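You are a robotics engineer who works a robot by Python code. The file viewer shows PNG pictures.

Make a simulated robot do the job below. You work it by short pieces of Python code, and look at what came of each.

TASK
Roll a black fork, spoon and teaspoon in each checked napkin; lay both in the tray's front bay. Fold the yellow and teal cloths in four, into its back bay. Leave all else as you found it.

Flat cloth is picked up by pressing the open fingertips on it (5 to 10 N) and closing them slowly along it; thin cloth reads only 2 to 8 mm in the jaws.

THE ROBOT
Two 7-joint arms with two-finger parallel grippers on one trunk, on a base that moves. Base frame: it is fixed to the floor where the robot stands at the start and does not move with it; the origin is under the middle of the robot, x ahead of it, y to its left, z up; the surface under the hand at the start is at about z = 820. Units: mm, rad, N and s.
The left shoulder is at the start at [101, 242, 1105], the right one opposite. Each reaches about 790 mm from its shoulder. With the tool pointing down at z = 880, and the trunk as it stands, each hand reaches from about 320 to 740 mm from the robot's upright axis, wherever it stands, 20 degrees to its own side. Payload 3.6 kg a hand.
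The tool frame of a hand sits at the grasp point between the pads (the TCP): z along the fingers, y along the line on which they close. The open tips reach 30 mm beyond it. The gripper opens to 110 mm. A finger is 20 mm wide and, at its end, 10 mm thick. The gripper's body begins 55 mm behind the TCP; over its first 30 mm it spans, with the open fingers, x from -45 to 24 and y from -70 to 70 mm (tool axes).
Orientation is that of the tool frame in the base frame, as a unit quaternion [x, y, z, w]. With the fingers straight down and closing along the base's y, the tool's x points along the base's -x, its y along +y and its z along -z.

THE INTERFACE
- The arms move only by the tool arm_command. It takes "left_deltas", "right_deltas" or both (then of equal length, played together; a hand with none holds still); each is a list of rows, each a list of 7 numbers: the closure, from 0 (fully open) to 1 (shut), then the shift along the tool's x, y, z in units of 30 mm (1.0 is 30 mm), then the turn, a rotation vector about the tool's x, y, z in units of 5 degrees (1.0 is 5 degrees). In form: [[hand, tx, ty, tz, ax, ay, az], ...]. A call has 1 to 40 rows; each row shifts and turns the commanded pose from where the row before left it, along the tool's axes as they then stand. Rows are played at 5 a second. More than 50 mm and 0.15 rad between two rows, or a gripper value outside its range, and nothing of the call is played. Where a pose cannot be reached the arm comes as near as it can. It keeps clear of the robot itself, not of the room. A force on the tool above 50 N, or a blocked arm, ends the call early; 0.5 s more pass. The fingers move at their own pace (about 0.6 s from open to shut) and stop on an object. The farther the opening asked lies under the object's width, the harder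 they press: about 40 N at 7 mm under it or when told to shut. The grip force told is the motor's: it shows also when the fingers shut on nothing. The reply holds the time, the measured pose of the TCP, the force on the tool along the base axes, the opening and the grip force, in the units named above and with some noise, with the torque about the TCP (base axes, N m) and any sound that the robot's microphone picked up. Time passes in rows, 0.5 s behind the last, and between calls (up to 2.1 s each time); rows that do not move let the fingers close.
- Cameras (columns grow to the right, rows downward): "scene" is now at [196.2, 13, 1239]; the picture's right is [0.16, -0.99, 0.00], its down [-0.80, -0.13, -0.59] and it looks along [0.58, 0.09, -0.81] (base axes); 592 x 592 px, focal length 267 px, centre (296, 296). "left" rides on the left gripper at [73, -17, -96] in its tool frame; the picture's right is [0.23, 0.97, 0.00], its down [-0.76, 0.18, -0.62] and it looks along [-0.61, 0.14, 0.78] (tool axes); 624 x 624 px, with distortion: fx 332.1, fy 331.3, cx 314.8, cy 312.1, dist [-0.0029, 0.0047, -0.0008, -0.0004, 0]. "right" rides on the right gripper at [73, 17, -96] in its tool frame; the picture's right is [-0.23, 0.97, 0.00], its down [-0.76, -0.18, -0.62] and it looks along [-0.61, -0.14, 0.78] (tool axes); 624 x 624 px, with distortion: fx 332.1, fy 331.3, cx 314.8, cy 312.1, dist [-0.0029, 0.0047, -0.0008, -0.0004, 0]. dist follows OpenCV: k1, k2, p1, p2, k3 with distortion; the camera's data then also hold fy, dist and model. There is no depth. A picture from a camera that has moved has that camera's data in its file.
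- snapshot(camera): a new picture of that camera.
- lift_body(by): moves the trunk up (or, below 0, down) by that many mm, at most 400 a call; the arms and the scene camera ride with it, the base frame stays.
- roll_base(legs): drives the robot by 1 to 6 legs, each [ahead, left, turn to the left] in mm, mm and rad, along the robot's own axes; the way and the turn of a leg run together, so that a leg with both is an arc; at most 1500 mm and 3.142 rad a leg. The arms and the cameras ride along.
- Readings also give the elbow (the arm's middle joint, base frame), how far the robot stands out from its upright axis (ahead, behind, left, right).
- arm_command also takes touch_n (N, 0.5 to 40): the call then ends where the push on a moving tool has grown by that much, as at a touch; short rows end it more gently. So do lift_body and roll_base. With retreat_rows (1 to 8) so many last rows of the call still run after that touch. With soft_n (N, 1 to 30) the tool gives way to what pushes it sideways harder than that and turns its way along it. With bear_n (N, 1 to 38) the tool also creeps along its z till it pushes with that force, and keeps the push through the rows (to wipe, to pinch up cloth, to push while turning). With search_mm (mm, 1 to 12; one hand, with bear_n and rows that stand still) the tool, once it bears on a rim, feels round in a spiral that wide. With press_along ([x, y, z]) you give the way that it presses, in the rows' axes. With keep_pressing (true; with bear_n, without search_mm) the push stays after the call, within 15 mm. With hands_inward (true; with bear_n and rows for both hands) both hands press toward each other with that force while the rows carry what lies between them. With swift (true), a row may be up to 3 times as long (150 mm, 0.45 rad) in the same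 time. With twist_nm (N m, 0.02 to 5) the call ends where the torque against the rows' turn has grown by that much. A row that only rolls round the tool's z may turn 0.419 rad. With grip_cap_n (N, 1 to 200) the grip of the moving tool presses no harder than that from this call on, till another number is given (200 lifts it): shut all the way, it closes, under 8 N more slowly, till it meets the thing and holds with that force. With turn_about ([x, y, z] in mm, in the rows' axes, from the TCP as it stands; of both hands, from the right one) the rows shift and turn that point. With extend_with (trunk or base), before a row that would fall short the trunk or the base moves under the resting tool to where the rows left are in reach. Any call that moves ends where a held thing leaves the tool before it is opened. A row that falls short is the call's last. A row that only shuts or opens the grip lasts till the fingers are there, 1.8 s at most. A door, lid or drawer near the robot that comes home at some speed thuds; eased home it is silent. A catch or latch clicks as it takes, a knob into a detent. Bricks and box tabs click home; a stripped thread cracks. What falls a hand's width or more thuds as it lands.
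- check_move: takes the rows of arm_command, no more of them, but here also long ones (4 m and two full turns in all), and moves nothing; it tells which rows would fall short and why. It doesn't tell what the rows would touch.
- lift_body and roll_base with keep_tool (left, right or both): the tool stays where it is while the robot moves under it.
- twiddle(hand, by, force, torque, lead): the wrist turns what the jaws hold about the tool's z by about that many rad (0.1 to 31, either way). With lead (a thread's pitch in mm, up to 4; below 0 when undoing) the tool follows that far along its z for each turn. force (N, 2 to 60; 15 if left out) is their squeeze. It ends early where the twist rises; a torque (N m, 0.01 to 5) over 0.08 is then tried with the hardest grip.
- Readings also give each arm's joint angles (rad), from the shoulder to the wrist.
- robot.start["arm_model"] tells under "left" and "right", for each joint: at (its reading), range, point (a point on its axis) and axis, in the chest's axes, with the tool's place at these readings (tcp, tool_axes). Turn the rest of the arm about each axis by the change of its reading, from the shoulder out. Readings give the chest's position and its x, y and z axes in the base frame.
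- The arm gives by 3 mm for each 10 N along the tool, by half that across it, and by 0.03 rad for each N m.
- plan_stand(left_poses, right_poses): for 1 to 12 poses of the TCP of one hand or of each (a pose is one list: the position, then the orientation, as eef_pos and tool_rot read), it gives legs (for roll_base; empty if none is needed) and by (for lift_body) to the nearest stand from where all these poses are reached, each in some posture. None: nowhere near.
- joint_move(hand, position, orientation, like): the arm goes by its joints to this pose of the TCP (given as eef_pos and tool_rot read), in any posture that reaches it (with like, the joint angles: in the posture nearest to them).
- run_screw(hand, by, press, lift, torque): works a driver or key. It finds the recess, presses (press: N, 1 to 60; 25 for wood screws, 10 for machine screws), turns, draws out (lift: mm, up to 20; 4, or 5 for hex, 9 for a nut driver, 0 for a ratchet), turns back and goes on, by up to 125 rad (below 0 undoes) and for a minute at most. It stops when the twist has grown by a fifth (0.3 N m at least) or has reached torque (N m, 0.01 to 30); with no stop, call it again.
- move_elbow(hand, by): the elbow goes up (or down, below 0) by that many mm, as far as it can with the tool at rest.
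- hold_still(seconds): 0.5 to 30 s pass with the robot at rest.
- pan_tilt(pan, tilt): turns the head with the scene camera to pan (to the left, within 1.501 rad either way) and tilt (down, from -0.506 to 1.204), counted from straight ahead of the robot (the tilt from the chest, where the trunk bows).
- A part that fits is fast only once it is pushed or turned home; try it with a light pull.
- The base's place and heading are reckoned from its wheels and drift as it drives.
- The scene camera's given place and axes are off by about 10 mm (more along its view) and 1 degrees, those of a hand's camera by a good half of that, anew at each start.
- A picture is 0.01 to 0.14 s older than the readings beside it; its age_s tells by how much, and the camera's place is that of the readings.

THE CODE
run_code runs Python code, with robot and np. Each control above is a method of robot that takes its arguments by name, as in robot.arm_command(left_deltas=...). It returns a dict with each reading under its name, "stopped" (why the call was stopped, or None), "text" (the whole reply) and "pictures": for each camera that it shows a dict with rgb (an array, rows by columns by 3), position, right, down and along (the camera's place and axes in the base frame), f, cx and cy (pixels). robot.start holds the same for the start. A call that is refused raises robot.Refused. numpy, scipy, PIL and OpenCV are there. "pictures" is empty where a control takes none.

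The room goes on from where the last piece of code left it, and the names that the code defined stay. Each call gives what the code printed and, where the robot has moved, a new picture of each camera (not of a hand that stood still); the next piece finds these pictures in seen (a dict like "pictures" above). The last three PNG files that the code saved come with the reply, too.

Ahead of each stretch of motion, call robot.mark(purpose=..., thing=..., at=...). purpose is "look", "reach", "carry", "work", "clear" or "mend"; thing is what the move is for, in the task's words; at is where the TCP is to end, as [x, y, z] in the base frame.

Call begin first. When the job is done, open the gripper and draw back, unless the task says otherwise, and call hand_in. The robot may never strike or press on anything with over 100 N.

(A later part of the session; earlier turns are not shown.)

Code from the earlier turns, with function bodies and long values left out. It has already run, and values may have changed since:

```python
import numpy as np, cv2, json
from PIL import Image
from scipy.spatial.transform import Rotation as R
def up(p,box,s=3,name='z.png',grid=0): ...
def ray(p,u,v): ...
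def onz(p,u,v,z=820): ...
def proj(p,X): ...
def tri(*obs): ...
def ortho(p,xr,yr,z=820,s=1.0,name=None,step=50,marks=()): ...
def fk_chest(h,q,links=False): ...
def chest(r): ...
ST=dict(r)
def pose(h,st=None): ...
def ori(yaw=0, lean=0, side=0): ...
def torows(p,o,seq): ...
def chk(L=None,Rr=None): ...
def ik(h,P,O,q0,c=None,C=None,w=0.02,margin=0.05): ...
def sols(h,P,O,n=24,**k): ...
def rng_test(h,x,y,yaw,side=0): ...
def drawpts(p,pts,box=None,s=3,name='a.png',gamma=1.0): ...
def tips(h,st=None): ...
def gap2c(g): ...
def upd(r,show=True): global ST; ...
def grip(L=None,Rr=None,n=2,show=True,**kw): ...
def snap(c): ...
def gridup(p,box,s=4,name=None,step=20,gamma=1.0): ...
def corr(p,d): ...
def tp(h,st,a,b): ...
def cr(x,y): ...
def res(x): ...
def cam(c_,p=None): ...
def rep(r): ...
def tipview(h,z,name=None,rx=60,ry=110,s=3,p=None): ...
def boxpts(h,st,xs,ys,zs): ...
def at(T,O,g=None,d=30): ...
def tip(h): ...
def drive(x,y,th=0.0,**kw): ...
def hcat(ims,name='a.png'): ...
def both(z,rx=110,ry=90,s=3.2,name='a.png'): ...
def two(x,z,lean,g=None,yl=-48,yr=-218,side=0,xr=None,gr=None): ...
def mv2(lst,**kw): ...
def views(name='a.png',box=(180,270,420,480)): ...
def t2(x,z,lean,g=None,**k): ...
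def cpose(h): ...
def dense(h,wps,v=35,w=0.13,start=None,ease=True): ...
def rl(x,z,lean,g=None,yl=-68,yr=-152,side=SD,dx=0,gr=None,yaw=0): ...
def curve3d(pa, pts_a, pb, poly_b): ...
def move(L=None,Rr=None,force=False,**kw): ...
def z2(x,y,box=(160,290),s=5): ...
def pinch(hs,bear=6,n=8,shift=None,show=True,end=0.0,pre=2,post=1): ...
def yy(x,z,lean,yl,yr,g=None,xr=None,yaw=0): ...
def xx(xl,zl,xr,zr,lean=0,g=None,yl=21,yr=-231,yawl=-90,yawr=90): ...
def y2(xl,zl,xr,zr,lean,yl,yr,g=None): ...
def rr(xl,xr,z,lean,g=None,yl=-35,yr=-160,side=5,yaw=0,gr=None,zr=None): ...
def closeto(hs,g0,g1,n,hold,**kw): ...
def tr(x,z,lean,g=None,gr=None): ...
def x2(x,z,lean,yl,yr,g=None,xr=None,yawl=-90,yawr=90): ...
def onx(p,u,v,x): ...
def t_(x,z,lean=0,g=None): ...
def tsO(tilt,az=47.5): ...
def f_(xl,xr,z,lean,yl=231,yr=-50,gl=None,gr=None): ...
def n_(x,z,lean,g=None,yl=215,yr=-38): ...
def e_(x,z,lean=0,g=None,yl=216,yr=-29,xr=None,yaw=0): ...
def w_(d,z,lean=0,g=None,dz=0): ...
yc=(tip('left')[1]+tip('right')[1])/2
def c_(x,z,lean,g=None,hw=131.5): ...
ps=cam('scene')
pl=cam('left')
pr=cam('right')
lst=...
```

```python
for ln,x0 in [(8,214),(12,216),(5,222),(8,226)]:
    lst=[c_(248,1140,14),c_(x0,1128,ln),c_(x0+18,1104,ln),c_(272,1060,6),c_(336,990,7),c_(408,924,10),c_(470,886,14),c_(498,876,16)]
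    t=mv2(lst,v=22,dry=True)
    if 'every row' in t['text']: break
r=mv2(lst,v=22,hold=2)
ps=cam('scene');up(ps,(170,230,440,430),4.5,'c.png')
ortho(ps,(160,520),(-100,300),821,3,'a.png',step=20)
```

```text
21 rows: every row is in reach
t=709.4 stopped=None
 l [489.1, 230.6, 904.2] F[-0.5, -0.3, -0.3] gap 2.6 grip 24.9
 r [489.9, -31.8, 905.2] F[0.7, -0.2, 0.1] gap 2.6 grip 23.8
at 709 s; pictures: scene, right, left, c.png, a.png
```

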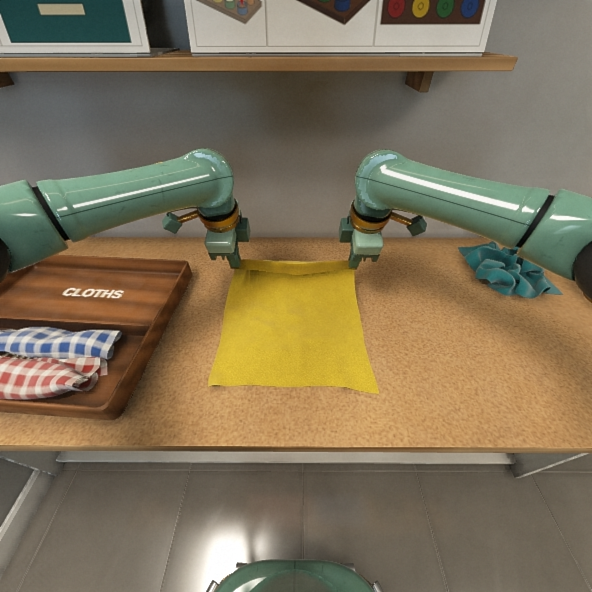

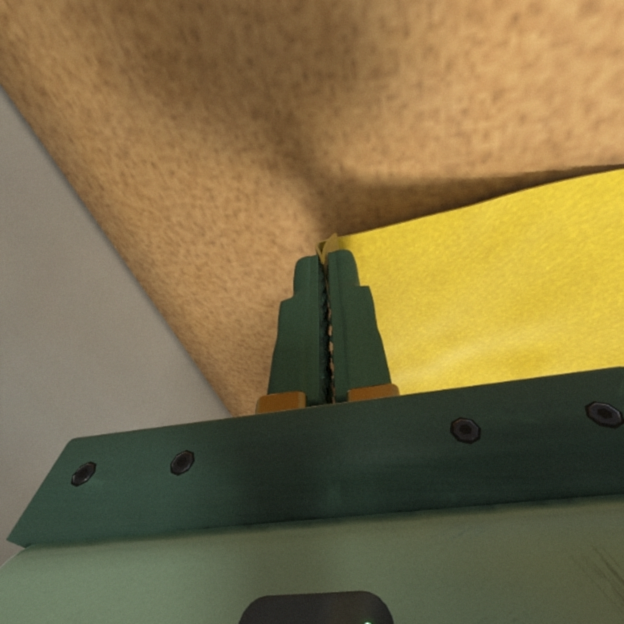

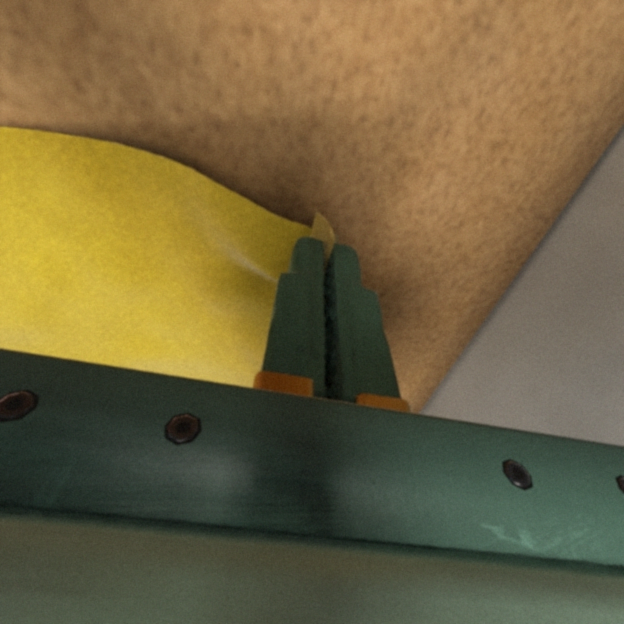

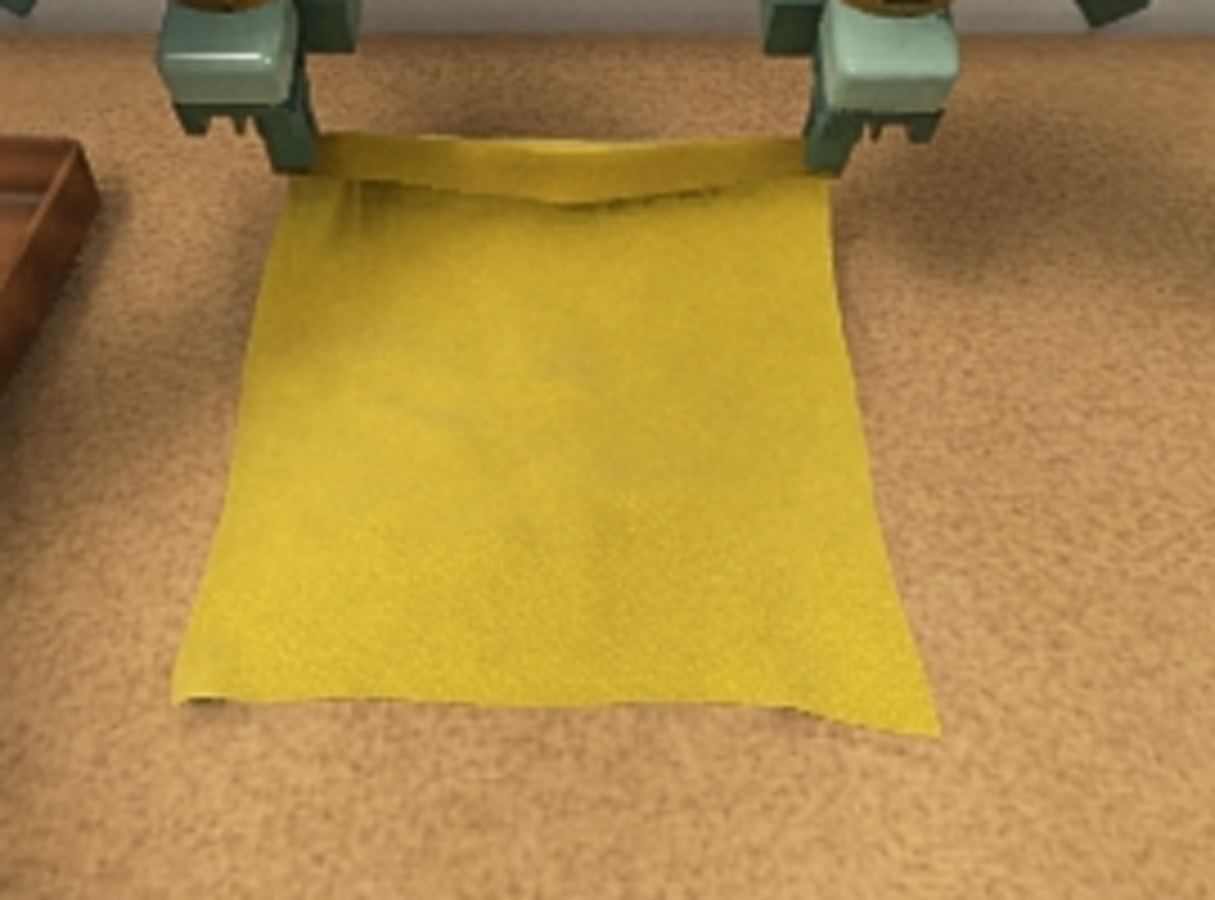

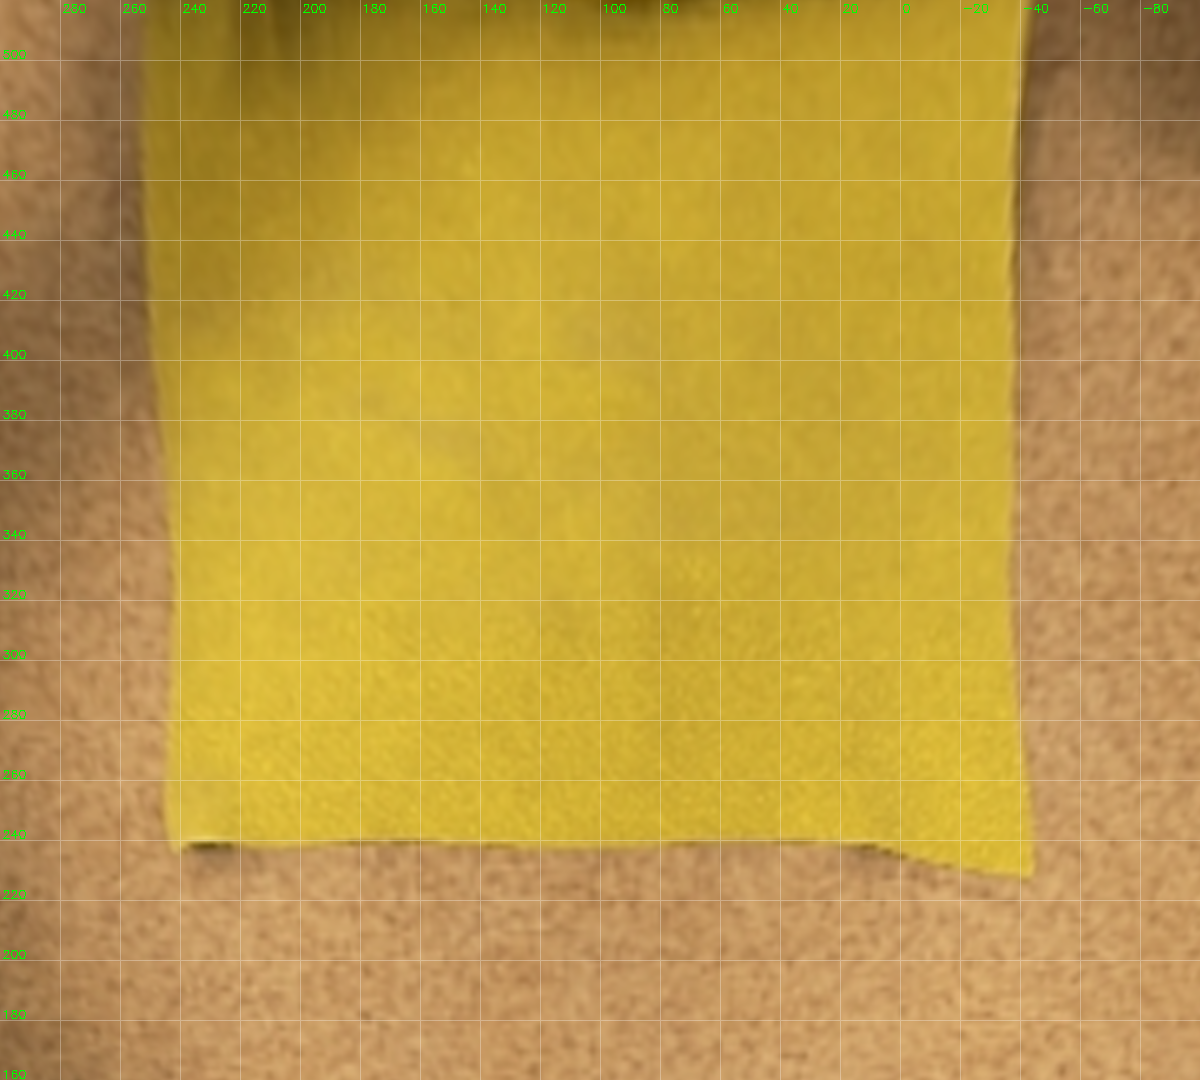

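```python
robot.mark(purpose='work',thing='yellow cloth',at=[294,100,853])
yc=100.3
r=mv2([c_(470,898,14),c_(420,916,11),c_(362,902,8),c_(316,866,5),c_(290,838,3)],v=16,hold=2)
ps=cam('scene');up(ps,(170,270,440,430),4.5,'c.png')
both(822,rx=140,ry=70,s=3.2,name='b.png')
```

```text
t=713.0 stopped=None
 l [288.7, 232.2, 868.2] F[-0.2, -0.5, 0.1] gap 2.6 grip 24.6
 r [288.4, -31.0, 867.7] F[0.1, -0.1, 0.0] gap 2.6 grip 23.9
at 713 s; pictures: scene, right, left, c.png, b.png
```

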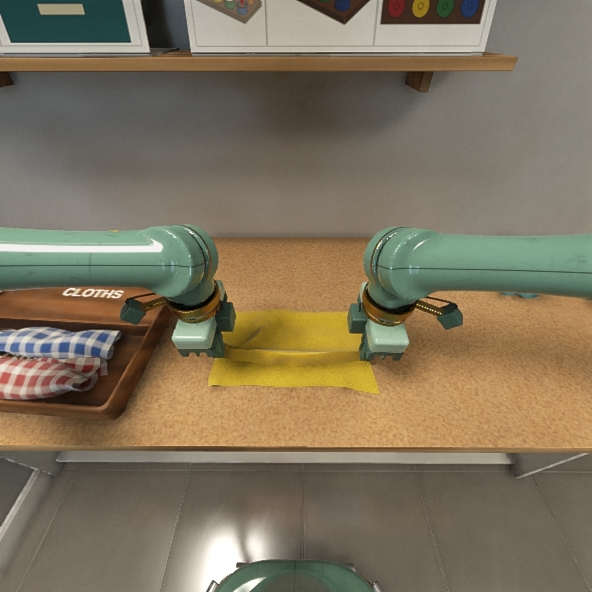

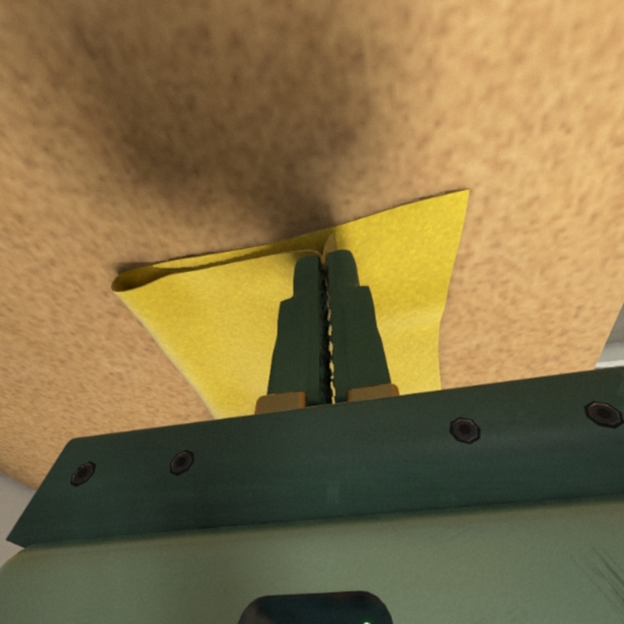

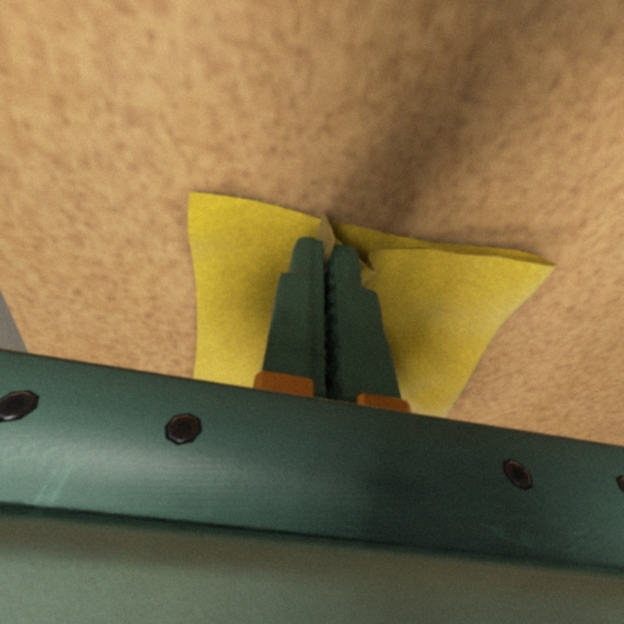

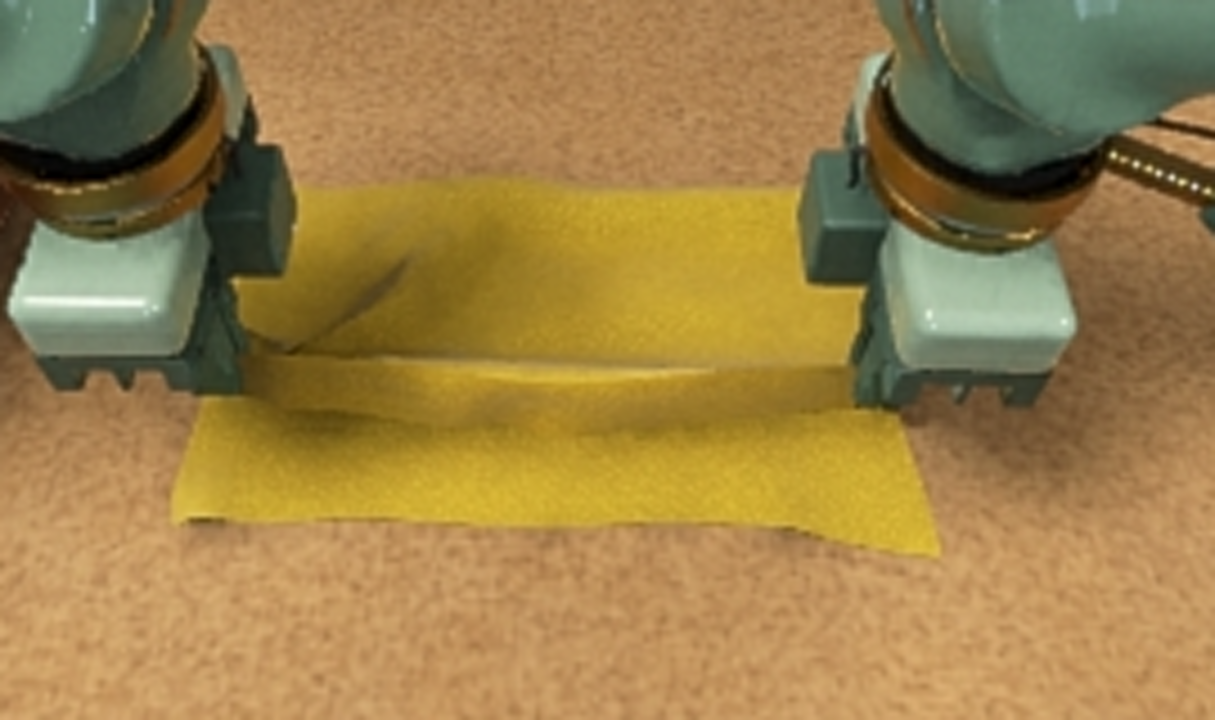

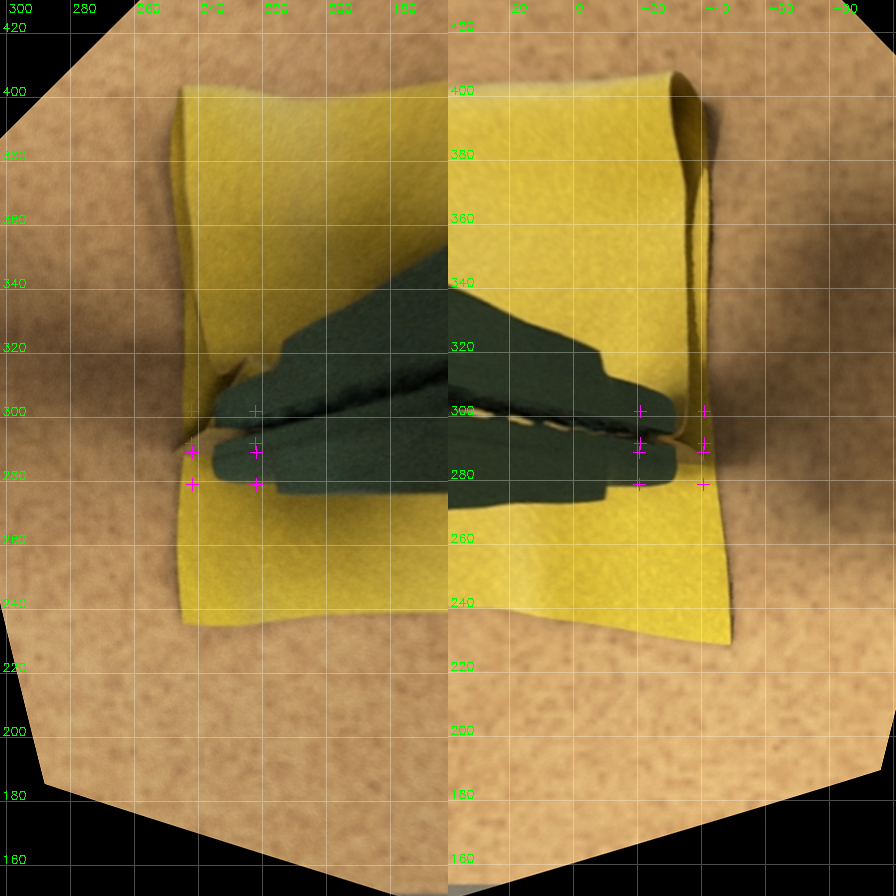

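```python
mv2([c_(286,829,1),c_(292,823.5,0)],v=6,show=False)
pinch(['left','right'],2.5,7,[-18,0,0],end=38,pre=2,post=1)
robot.mark(purpose='clear',thing='yellow cloth',at=[275,100,890])
mv2([c_(273,835,0,40),c_(280,868,0,44)],v=14,hold=1)
ps=cam('scene');up(ps,(170,270,440,430),4.5,'c.png')
both(822,rx=140,ry=70,s=3.2,name='b.png')
```

```text
t=716.7 stopped=None
 l [274.0, 231.7, 851.1] F[0.8, -0.3, 1.8] gap 38.0 grip 0.0
 r [274.9, -30.8, 850.4] F[1.8, -0.3, 4.1] gap 37.7 grip 0.1
t=718.0 stopped=None
 l [279.9, 232.4, 897.6] F[-0.5, -0.1, -0.1] gap 43.8 grip 0.0
 r [279.4, -31.6, 898.6] F[0.0, -0.7, -0.2] gap 43.8 grip 0.0
at 718 s; pictures: scene, right, left, c.png, b.png
```

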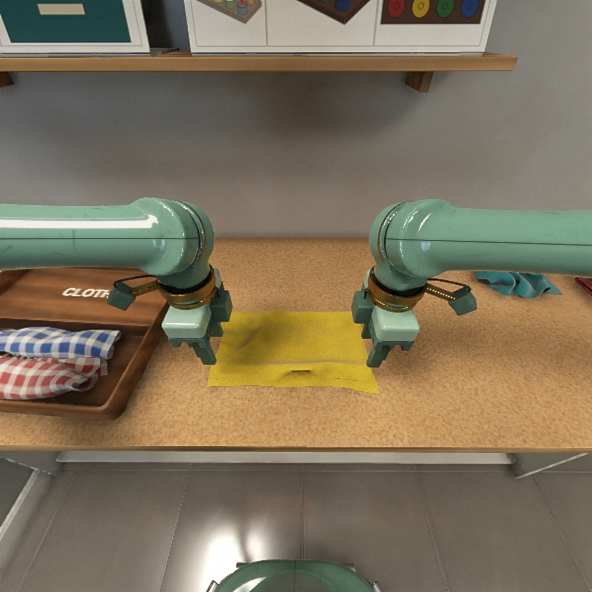

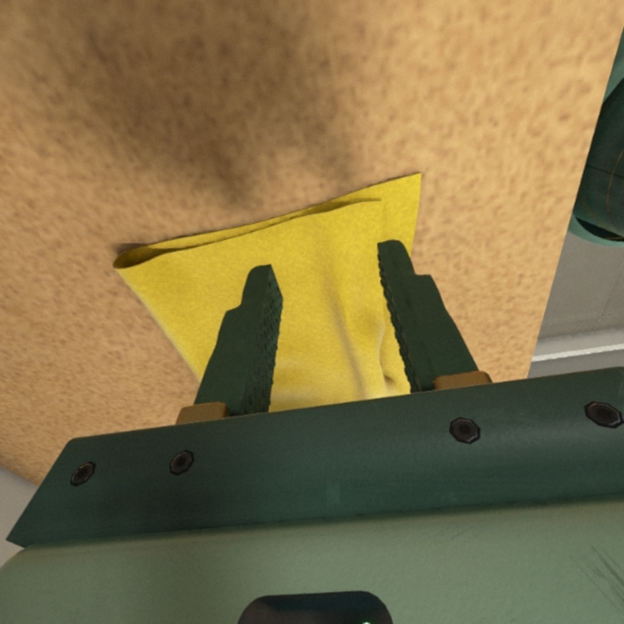

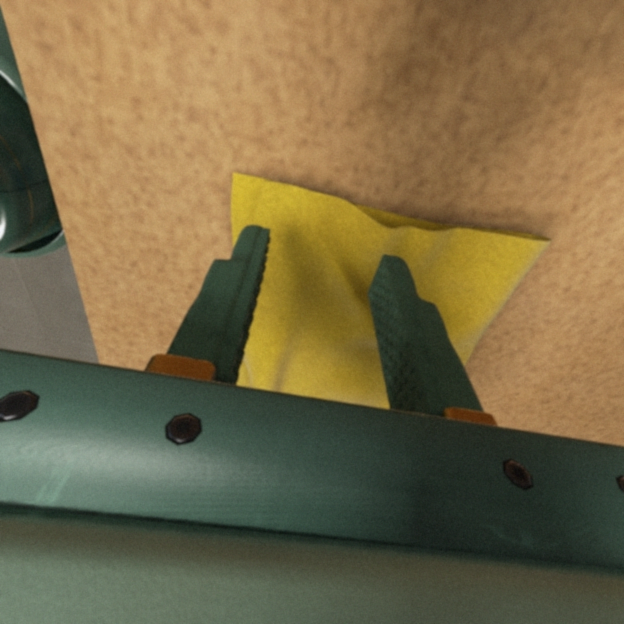

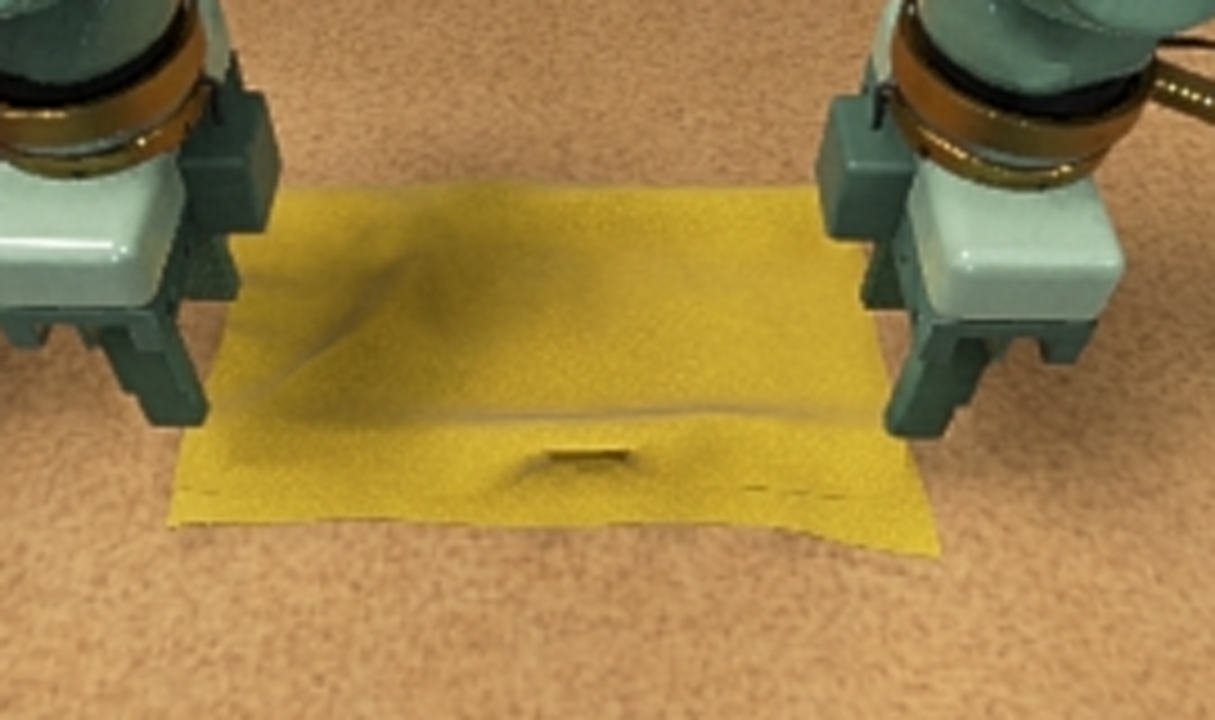

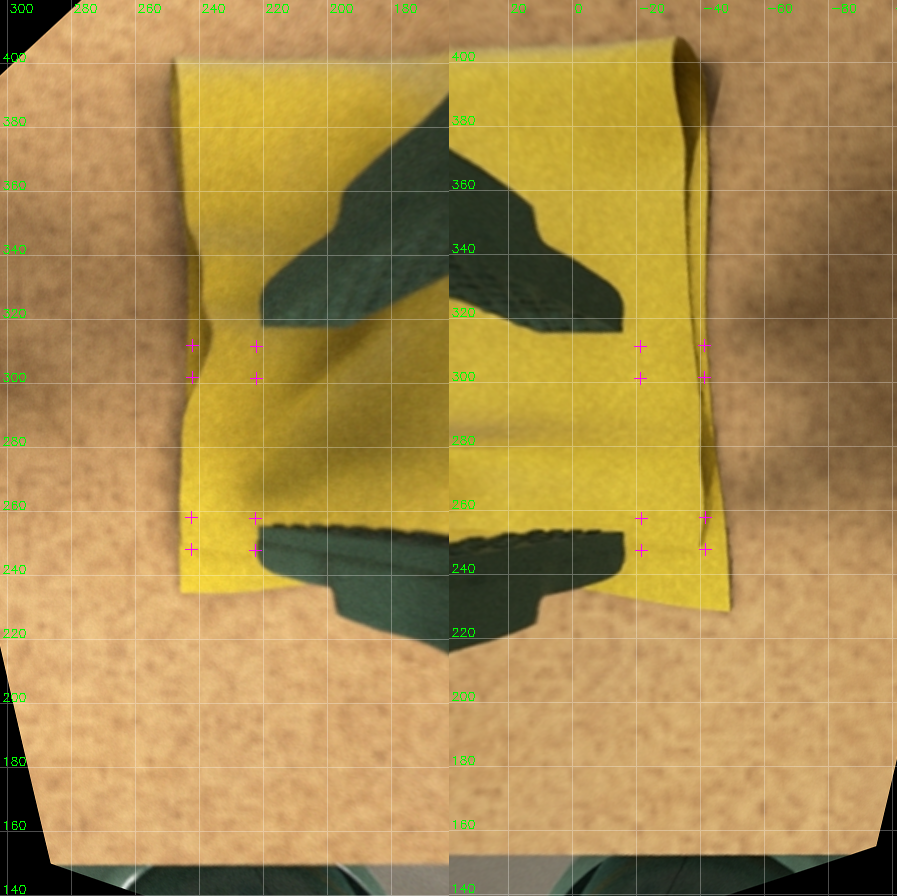

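```python
def enh(im,lo=2,hi=98):
    g=cv2.cvtColor(im,cv2.COLOR_RGB2GRAY).astype(float);a,b=np.percentile(g,[lo,hi]);g=np.clip((g-a)/(b-a),0,1)
    return (np.dstack([g]*3)*255).astype(np.uint8)
def avgcam(c,n=5):
    p=cam(c);acc=p['rgb'].astype(float)
    for i in range(n-1): acc+=cam(c)['rgb']
    p=dict(p);p['rgb']=(acc/n).astype(np.uint8);return p
ps=avgcam('scene',4)
im=ortho(ps,(210,430),(-70,270),822,4,'a.png',step=20)
im=ortho(ps,(215,320),(-60,260),822,4.5,None,step=0);Image.fromarray(enh(im)).save('b.png')
print(ST['t'])
```

```text
718.0
at 718 s; pictures: a.png, b.png
```

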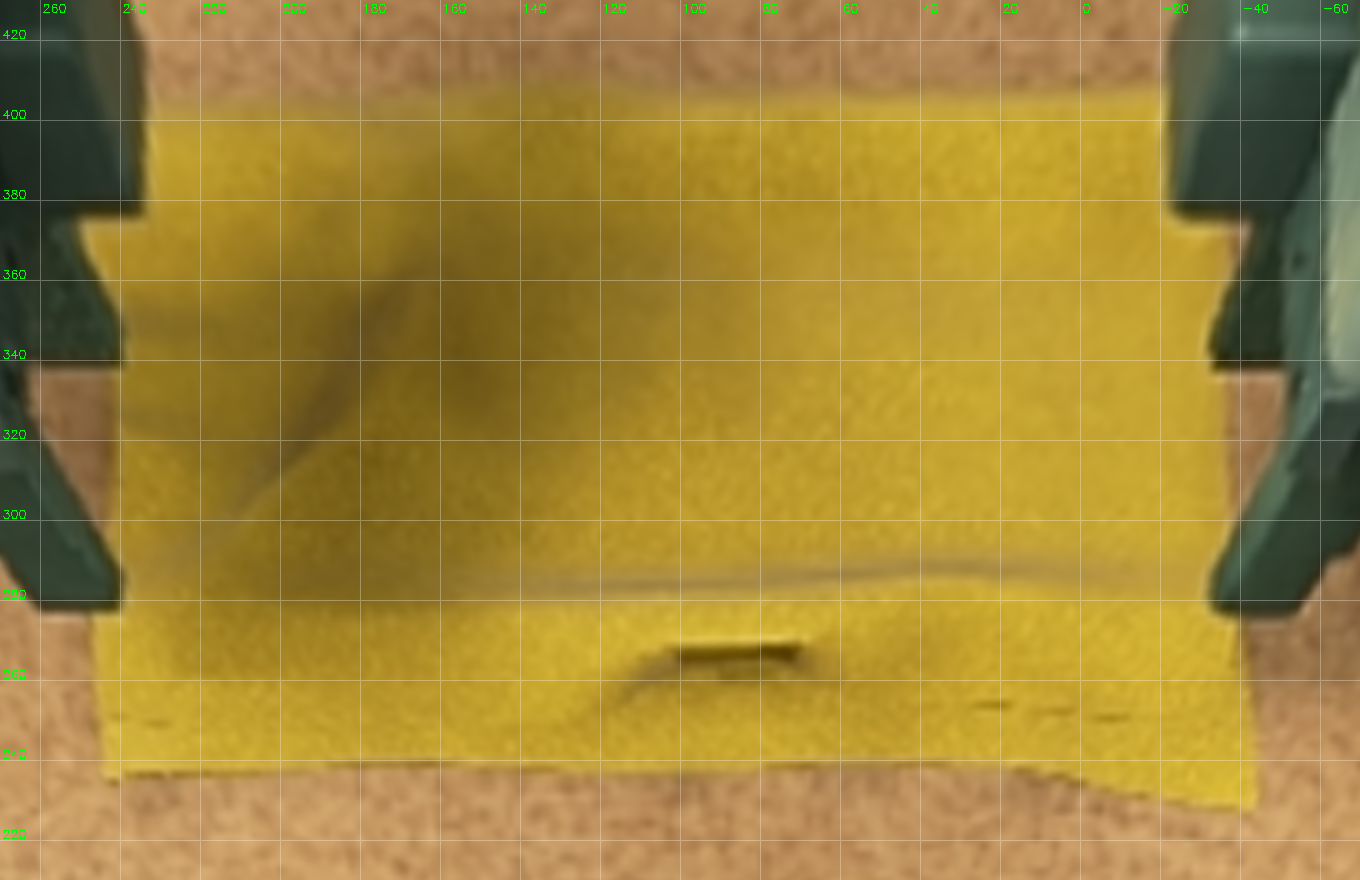

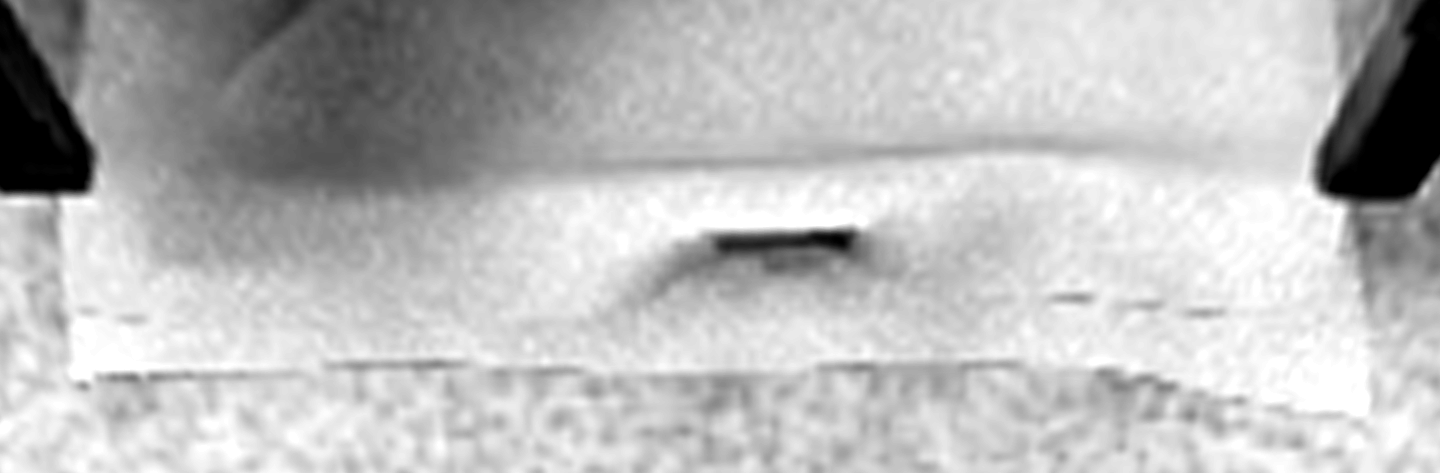

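```python
robot.mark(purpose='reach',thing='yellow cloth',at=[320,102,875])
L=[at([340,215,882],ori(-130,0),52),at([390,160,874],ori(-168,0),62),at([394,104,848],ori(-180,0),64)]
Rr=[at([256,-8,882],ori(50,3),52),at([246,46,874],ori(12,7),62),at([247,101,848],ori(0,8),64)]
r=move(L,Rr,v=24,w=0.14,hold=1)
print(ST['left_elbow'],ST['right_elbow'])
both(821,rx=90,ry=80,s=4,name='b.png')
```

```text
t=721.6 stopped=None
 l [394.9, 104.1, 876.6] F[-0.2, 0.0, -0.1] gap 65.0 grip 0.1
 r [242.8, 101.0, 877.6] F[0.4, -0.5, 0.2] gap 64.7 grip 0.0
[231.0, 342.0, 1060.1] [233.1, -168.0, 1169.0]
at 722 s; pictures: scene, right, left, b.png
```

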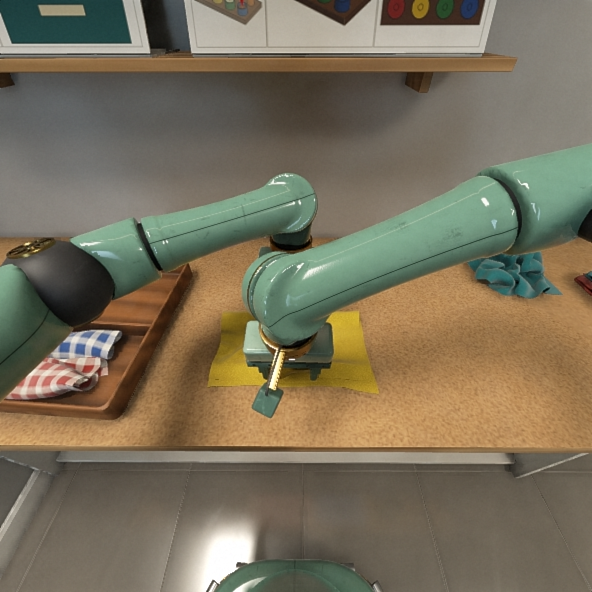

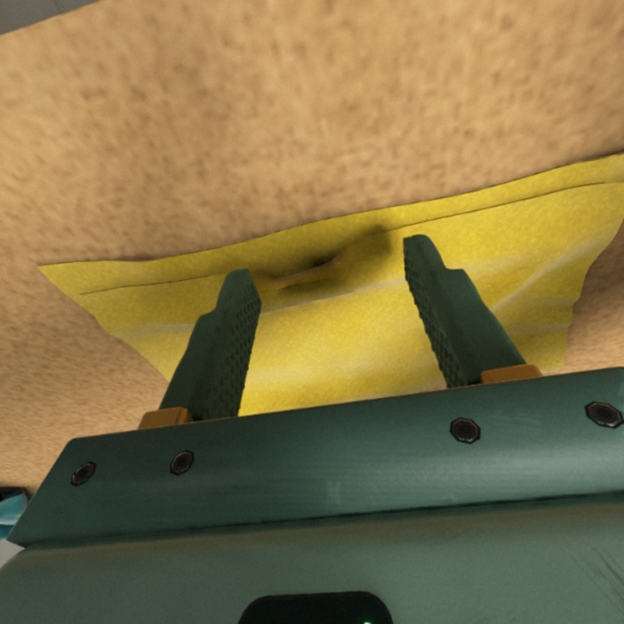

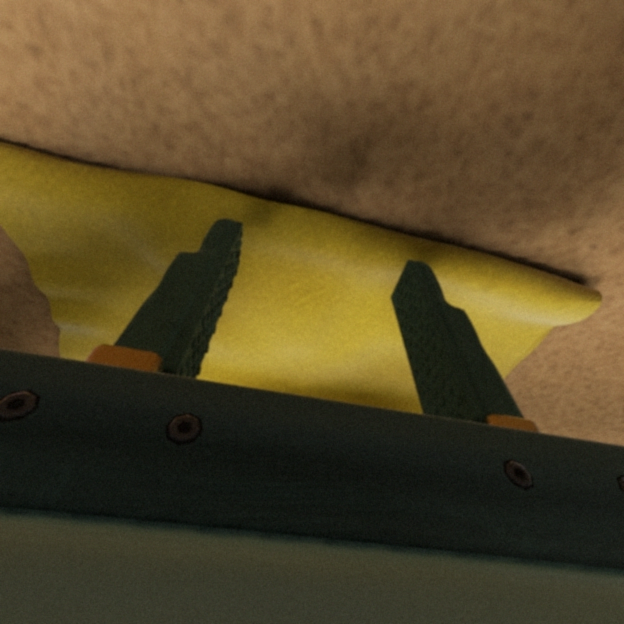

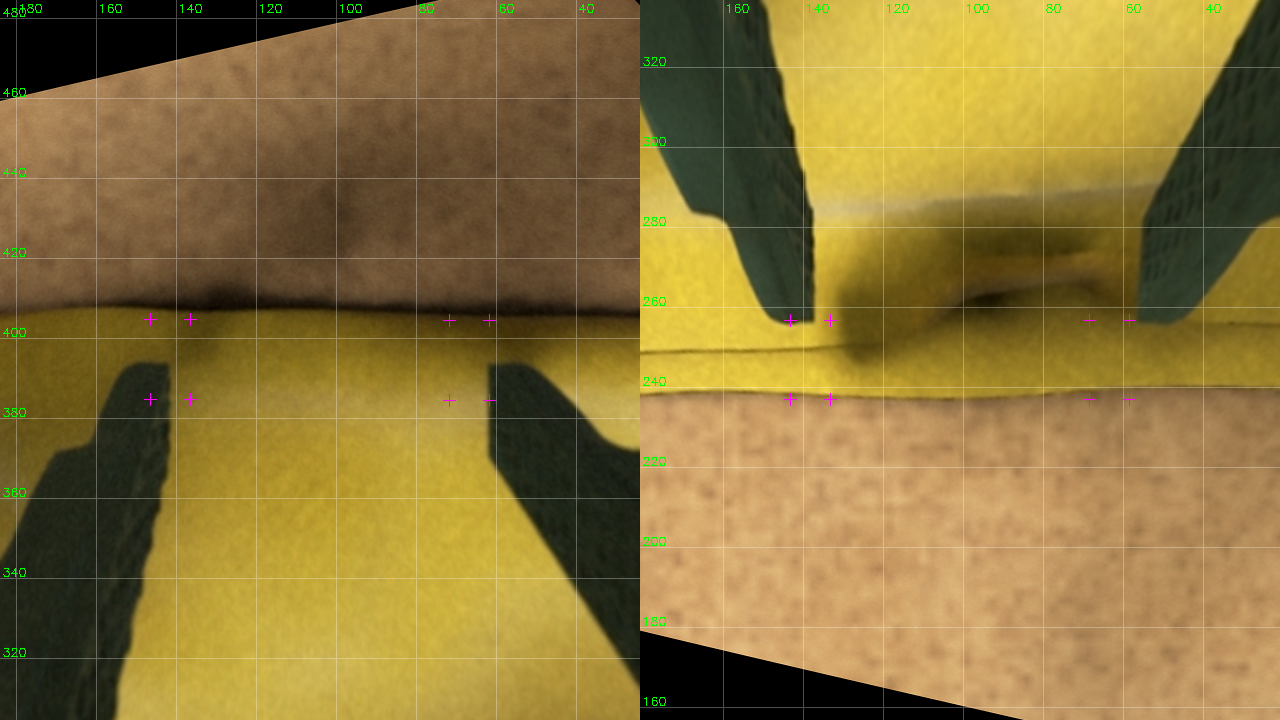

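```python
move([at([394,104,826],ori(-180,0),64)],[at([251,101,825.5],ori(0,8),64)],v=10,hold=1,show=False)
robot.mark(purpose='work',thing='yellow cloth',at=[320,102,851])
pinch(['left','right'],7,12,[0,0,0],pre=3,post=3)
pl=cam('left');pr=cam('right');ps=cam('scene')
hcat([drawpts(pl,[],(60,100,600,420),1.5,None,0.8),drawpts(pr,[],(60,100,600,420),1.5,None,0.9)],'b.png')
```

```text
t=729.7 stopped=None
 l [392.7, 102.7, 849.2] F[-3.4, -1.0, 7.7] gap 10.4 grip 22.4
 r [248.2, 101.7, 850.8] F[0.3, 0.5, 5.6] gap 3.2 grip 24.9
at 730 s; pictures: scene, right, left, b.png
```

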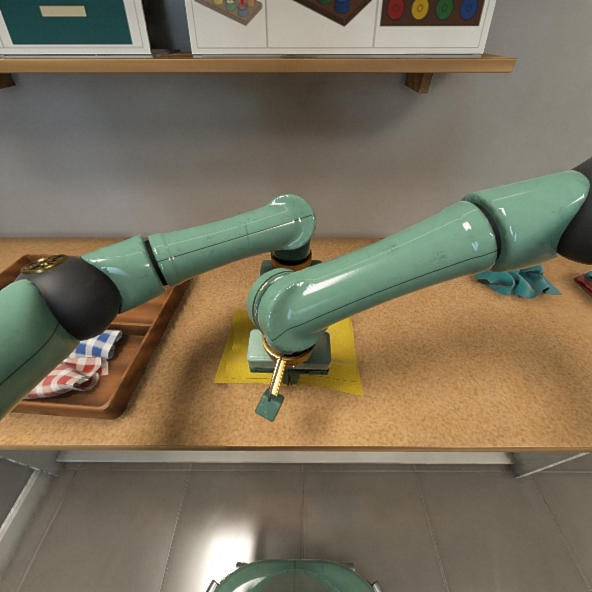

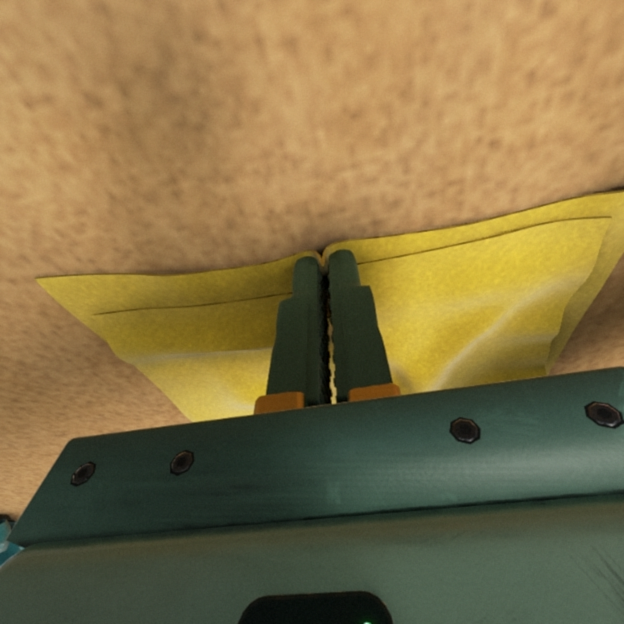

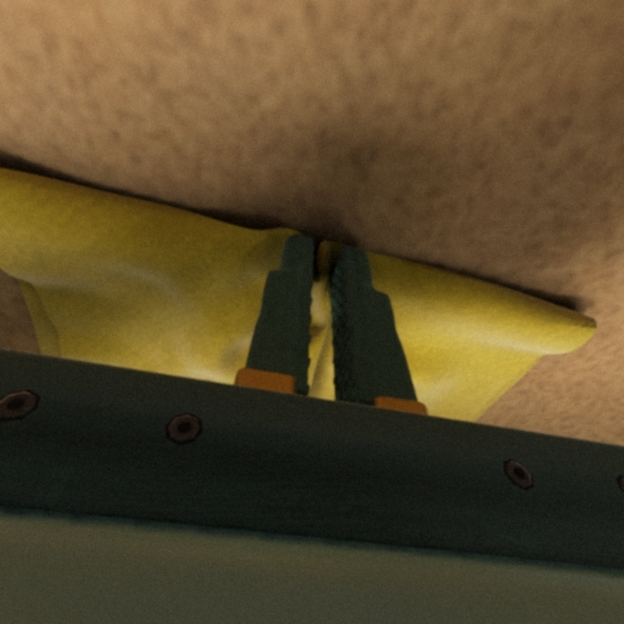

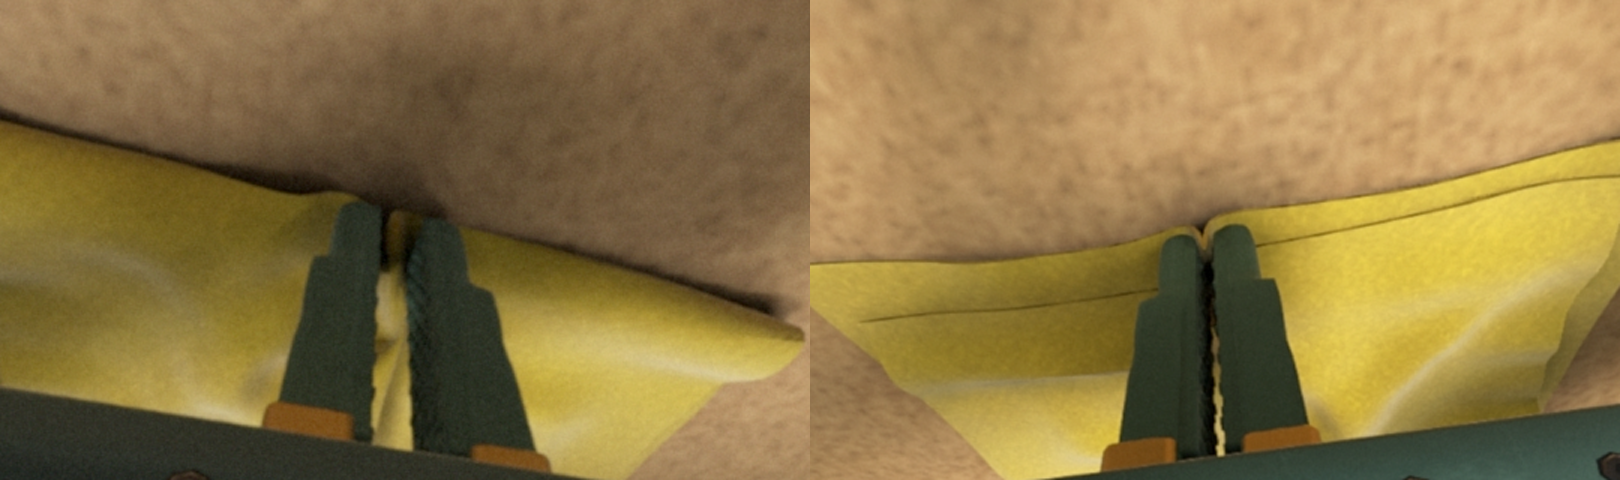

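```python
a=ortho(ps,(210,430),(-70,270),822,2.2,None,step=20);b=ortho(pr,(210,430),(-70,270),822,2.2,None,step=20);c=ortho(pl,(210,430),(-70,270),824,2.2,None,step=20)
Image.fromarray(np.vstack([np.hstack([a,b]),np.hstack([c,c*0])])).save('a.png')
print(tip('left'),tip('right'))
```

```text
[392.64018066 102.51994198 819.20059999] [252.51065559 101.74689738 821.11134814]
at 730 s; pictures: a.png
```

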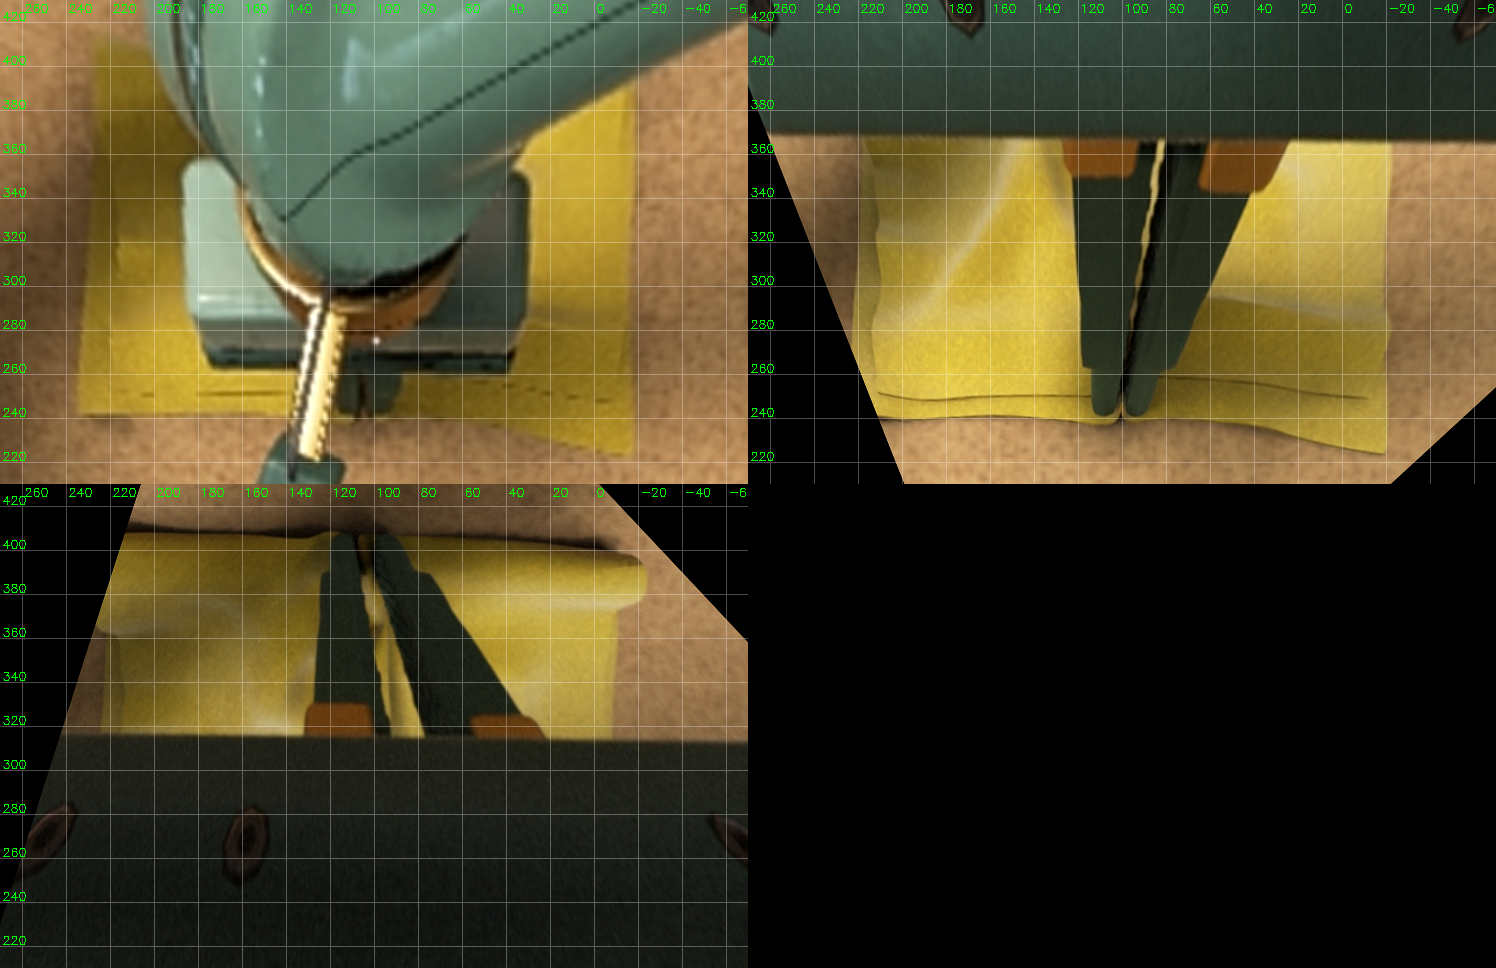

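```python
robot.mark(purpose='carry',thing='yellow cloth',at=[330,102,1040])
def pair_rot(T0,O0,ang,C,z,lean=0):
    # both tips turned about their middle by ang, the middle put at C, height z, and leant about base y
    M=(T0[0]+T0[1])/2;Q=R.from_euler('y',-lean,degrees=True)*R.from_euler('z',ang,degrees=True)
    out=[]
    for T,O in zip(T0,O0):
        d=T-M;d[2]=0;out.append(at(np.array([C[0],C[1],z])+Q.apply(d),Q*O))
    return tuple(out)
T0=[np.array([393.,103,0]),np.array([252.,101.5,0])];O0=[ori(-180,0),ori(0,8)]
lst=[pair_rot(T0,O0,0,(322.5,102),840),pair_rot(T0,O0,0,(322.5,102),900)]
r=mv2(lst,v=12,hold=1)
pl=cam('left');pr=cam('right');ps=cam('scene')
hcat([drawpts(pl,[],(60,60,600,420),1.5,None,0.8),drawpts(pr,[],(60,60,600,420),1.5,None,0.9)],'b.png')
```

```text
t=731.8 stopped=None
 l [393.6, 103.2, 929.6] F[-0.9, -0.3, 0.0] gap 2.9 grip 24.9
 r [248.5, 100.6, 927.8] F[0.8, -0.4, -0.2] gap 3.2 grip 24.1
at 732 s; pictures: scene, right, left, b.png
```

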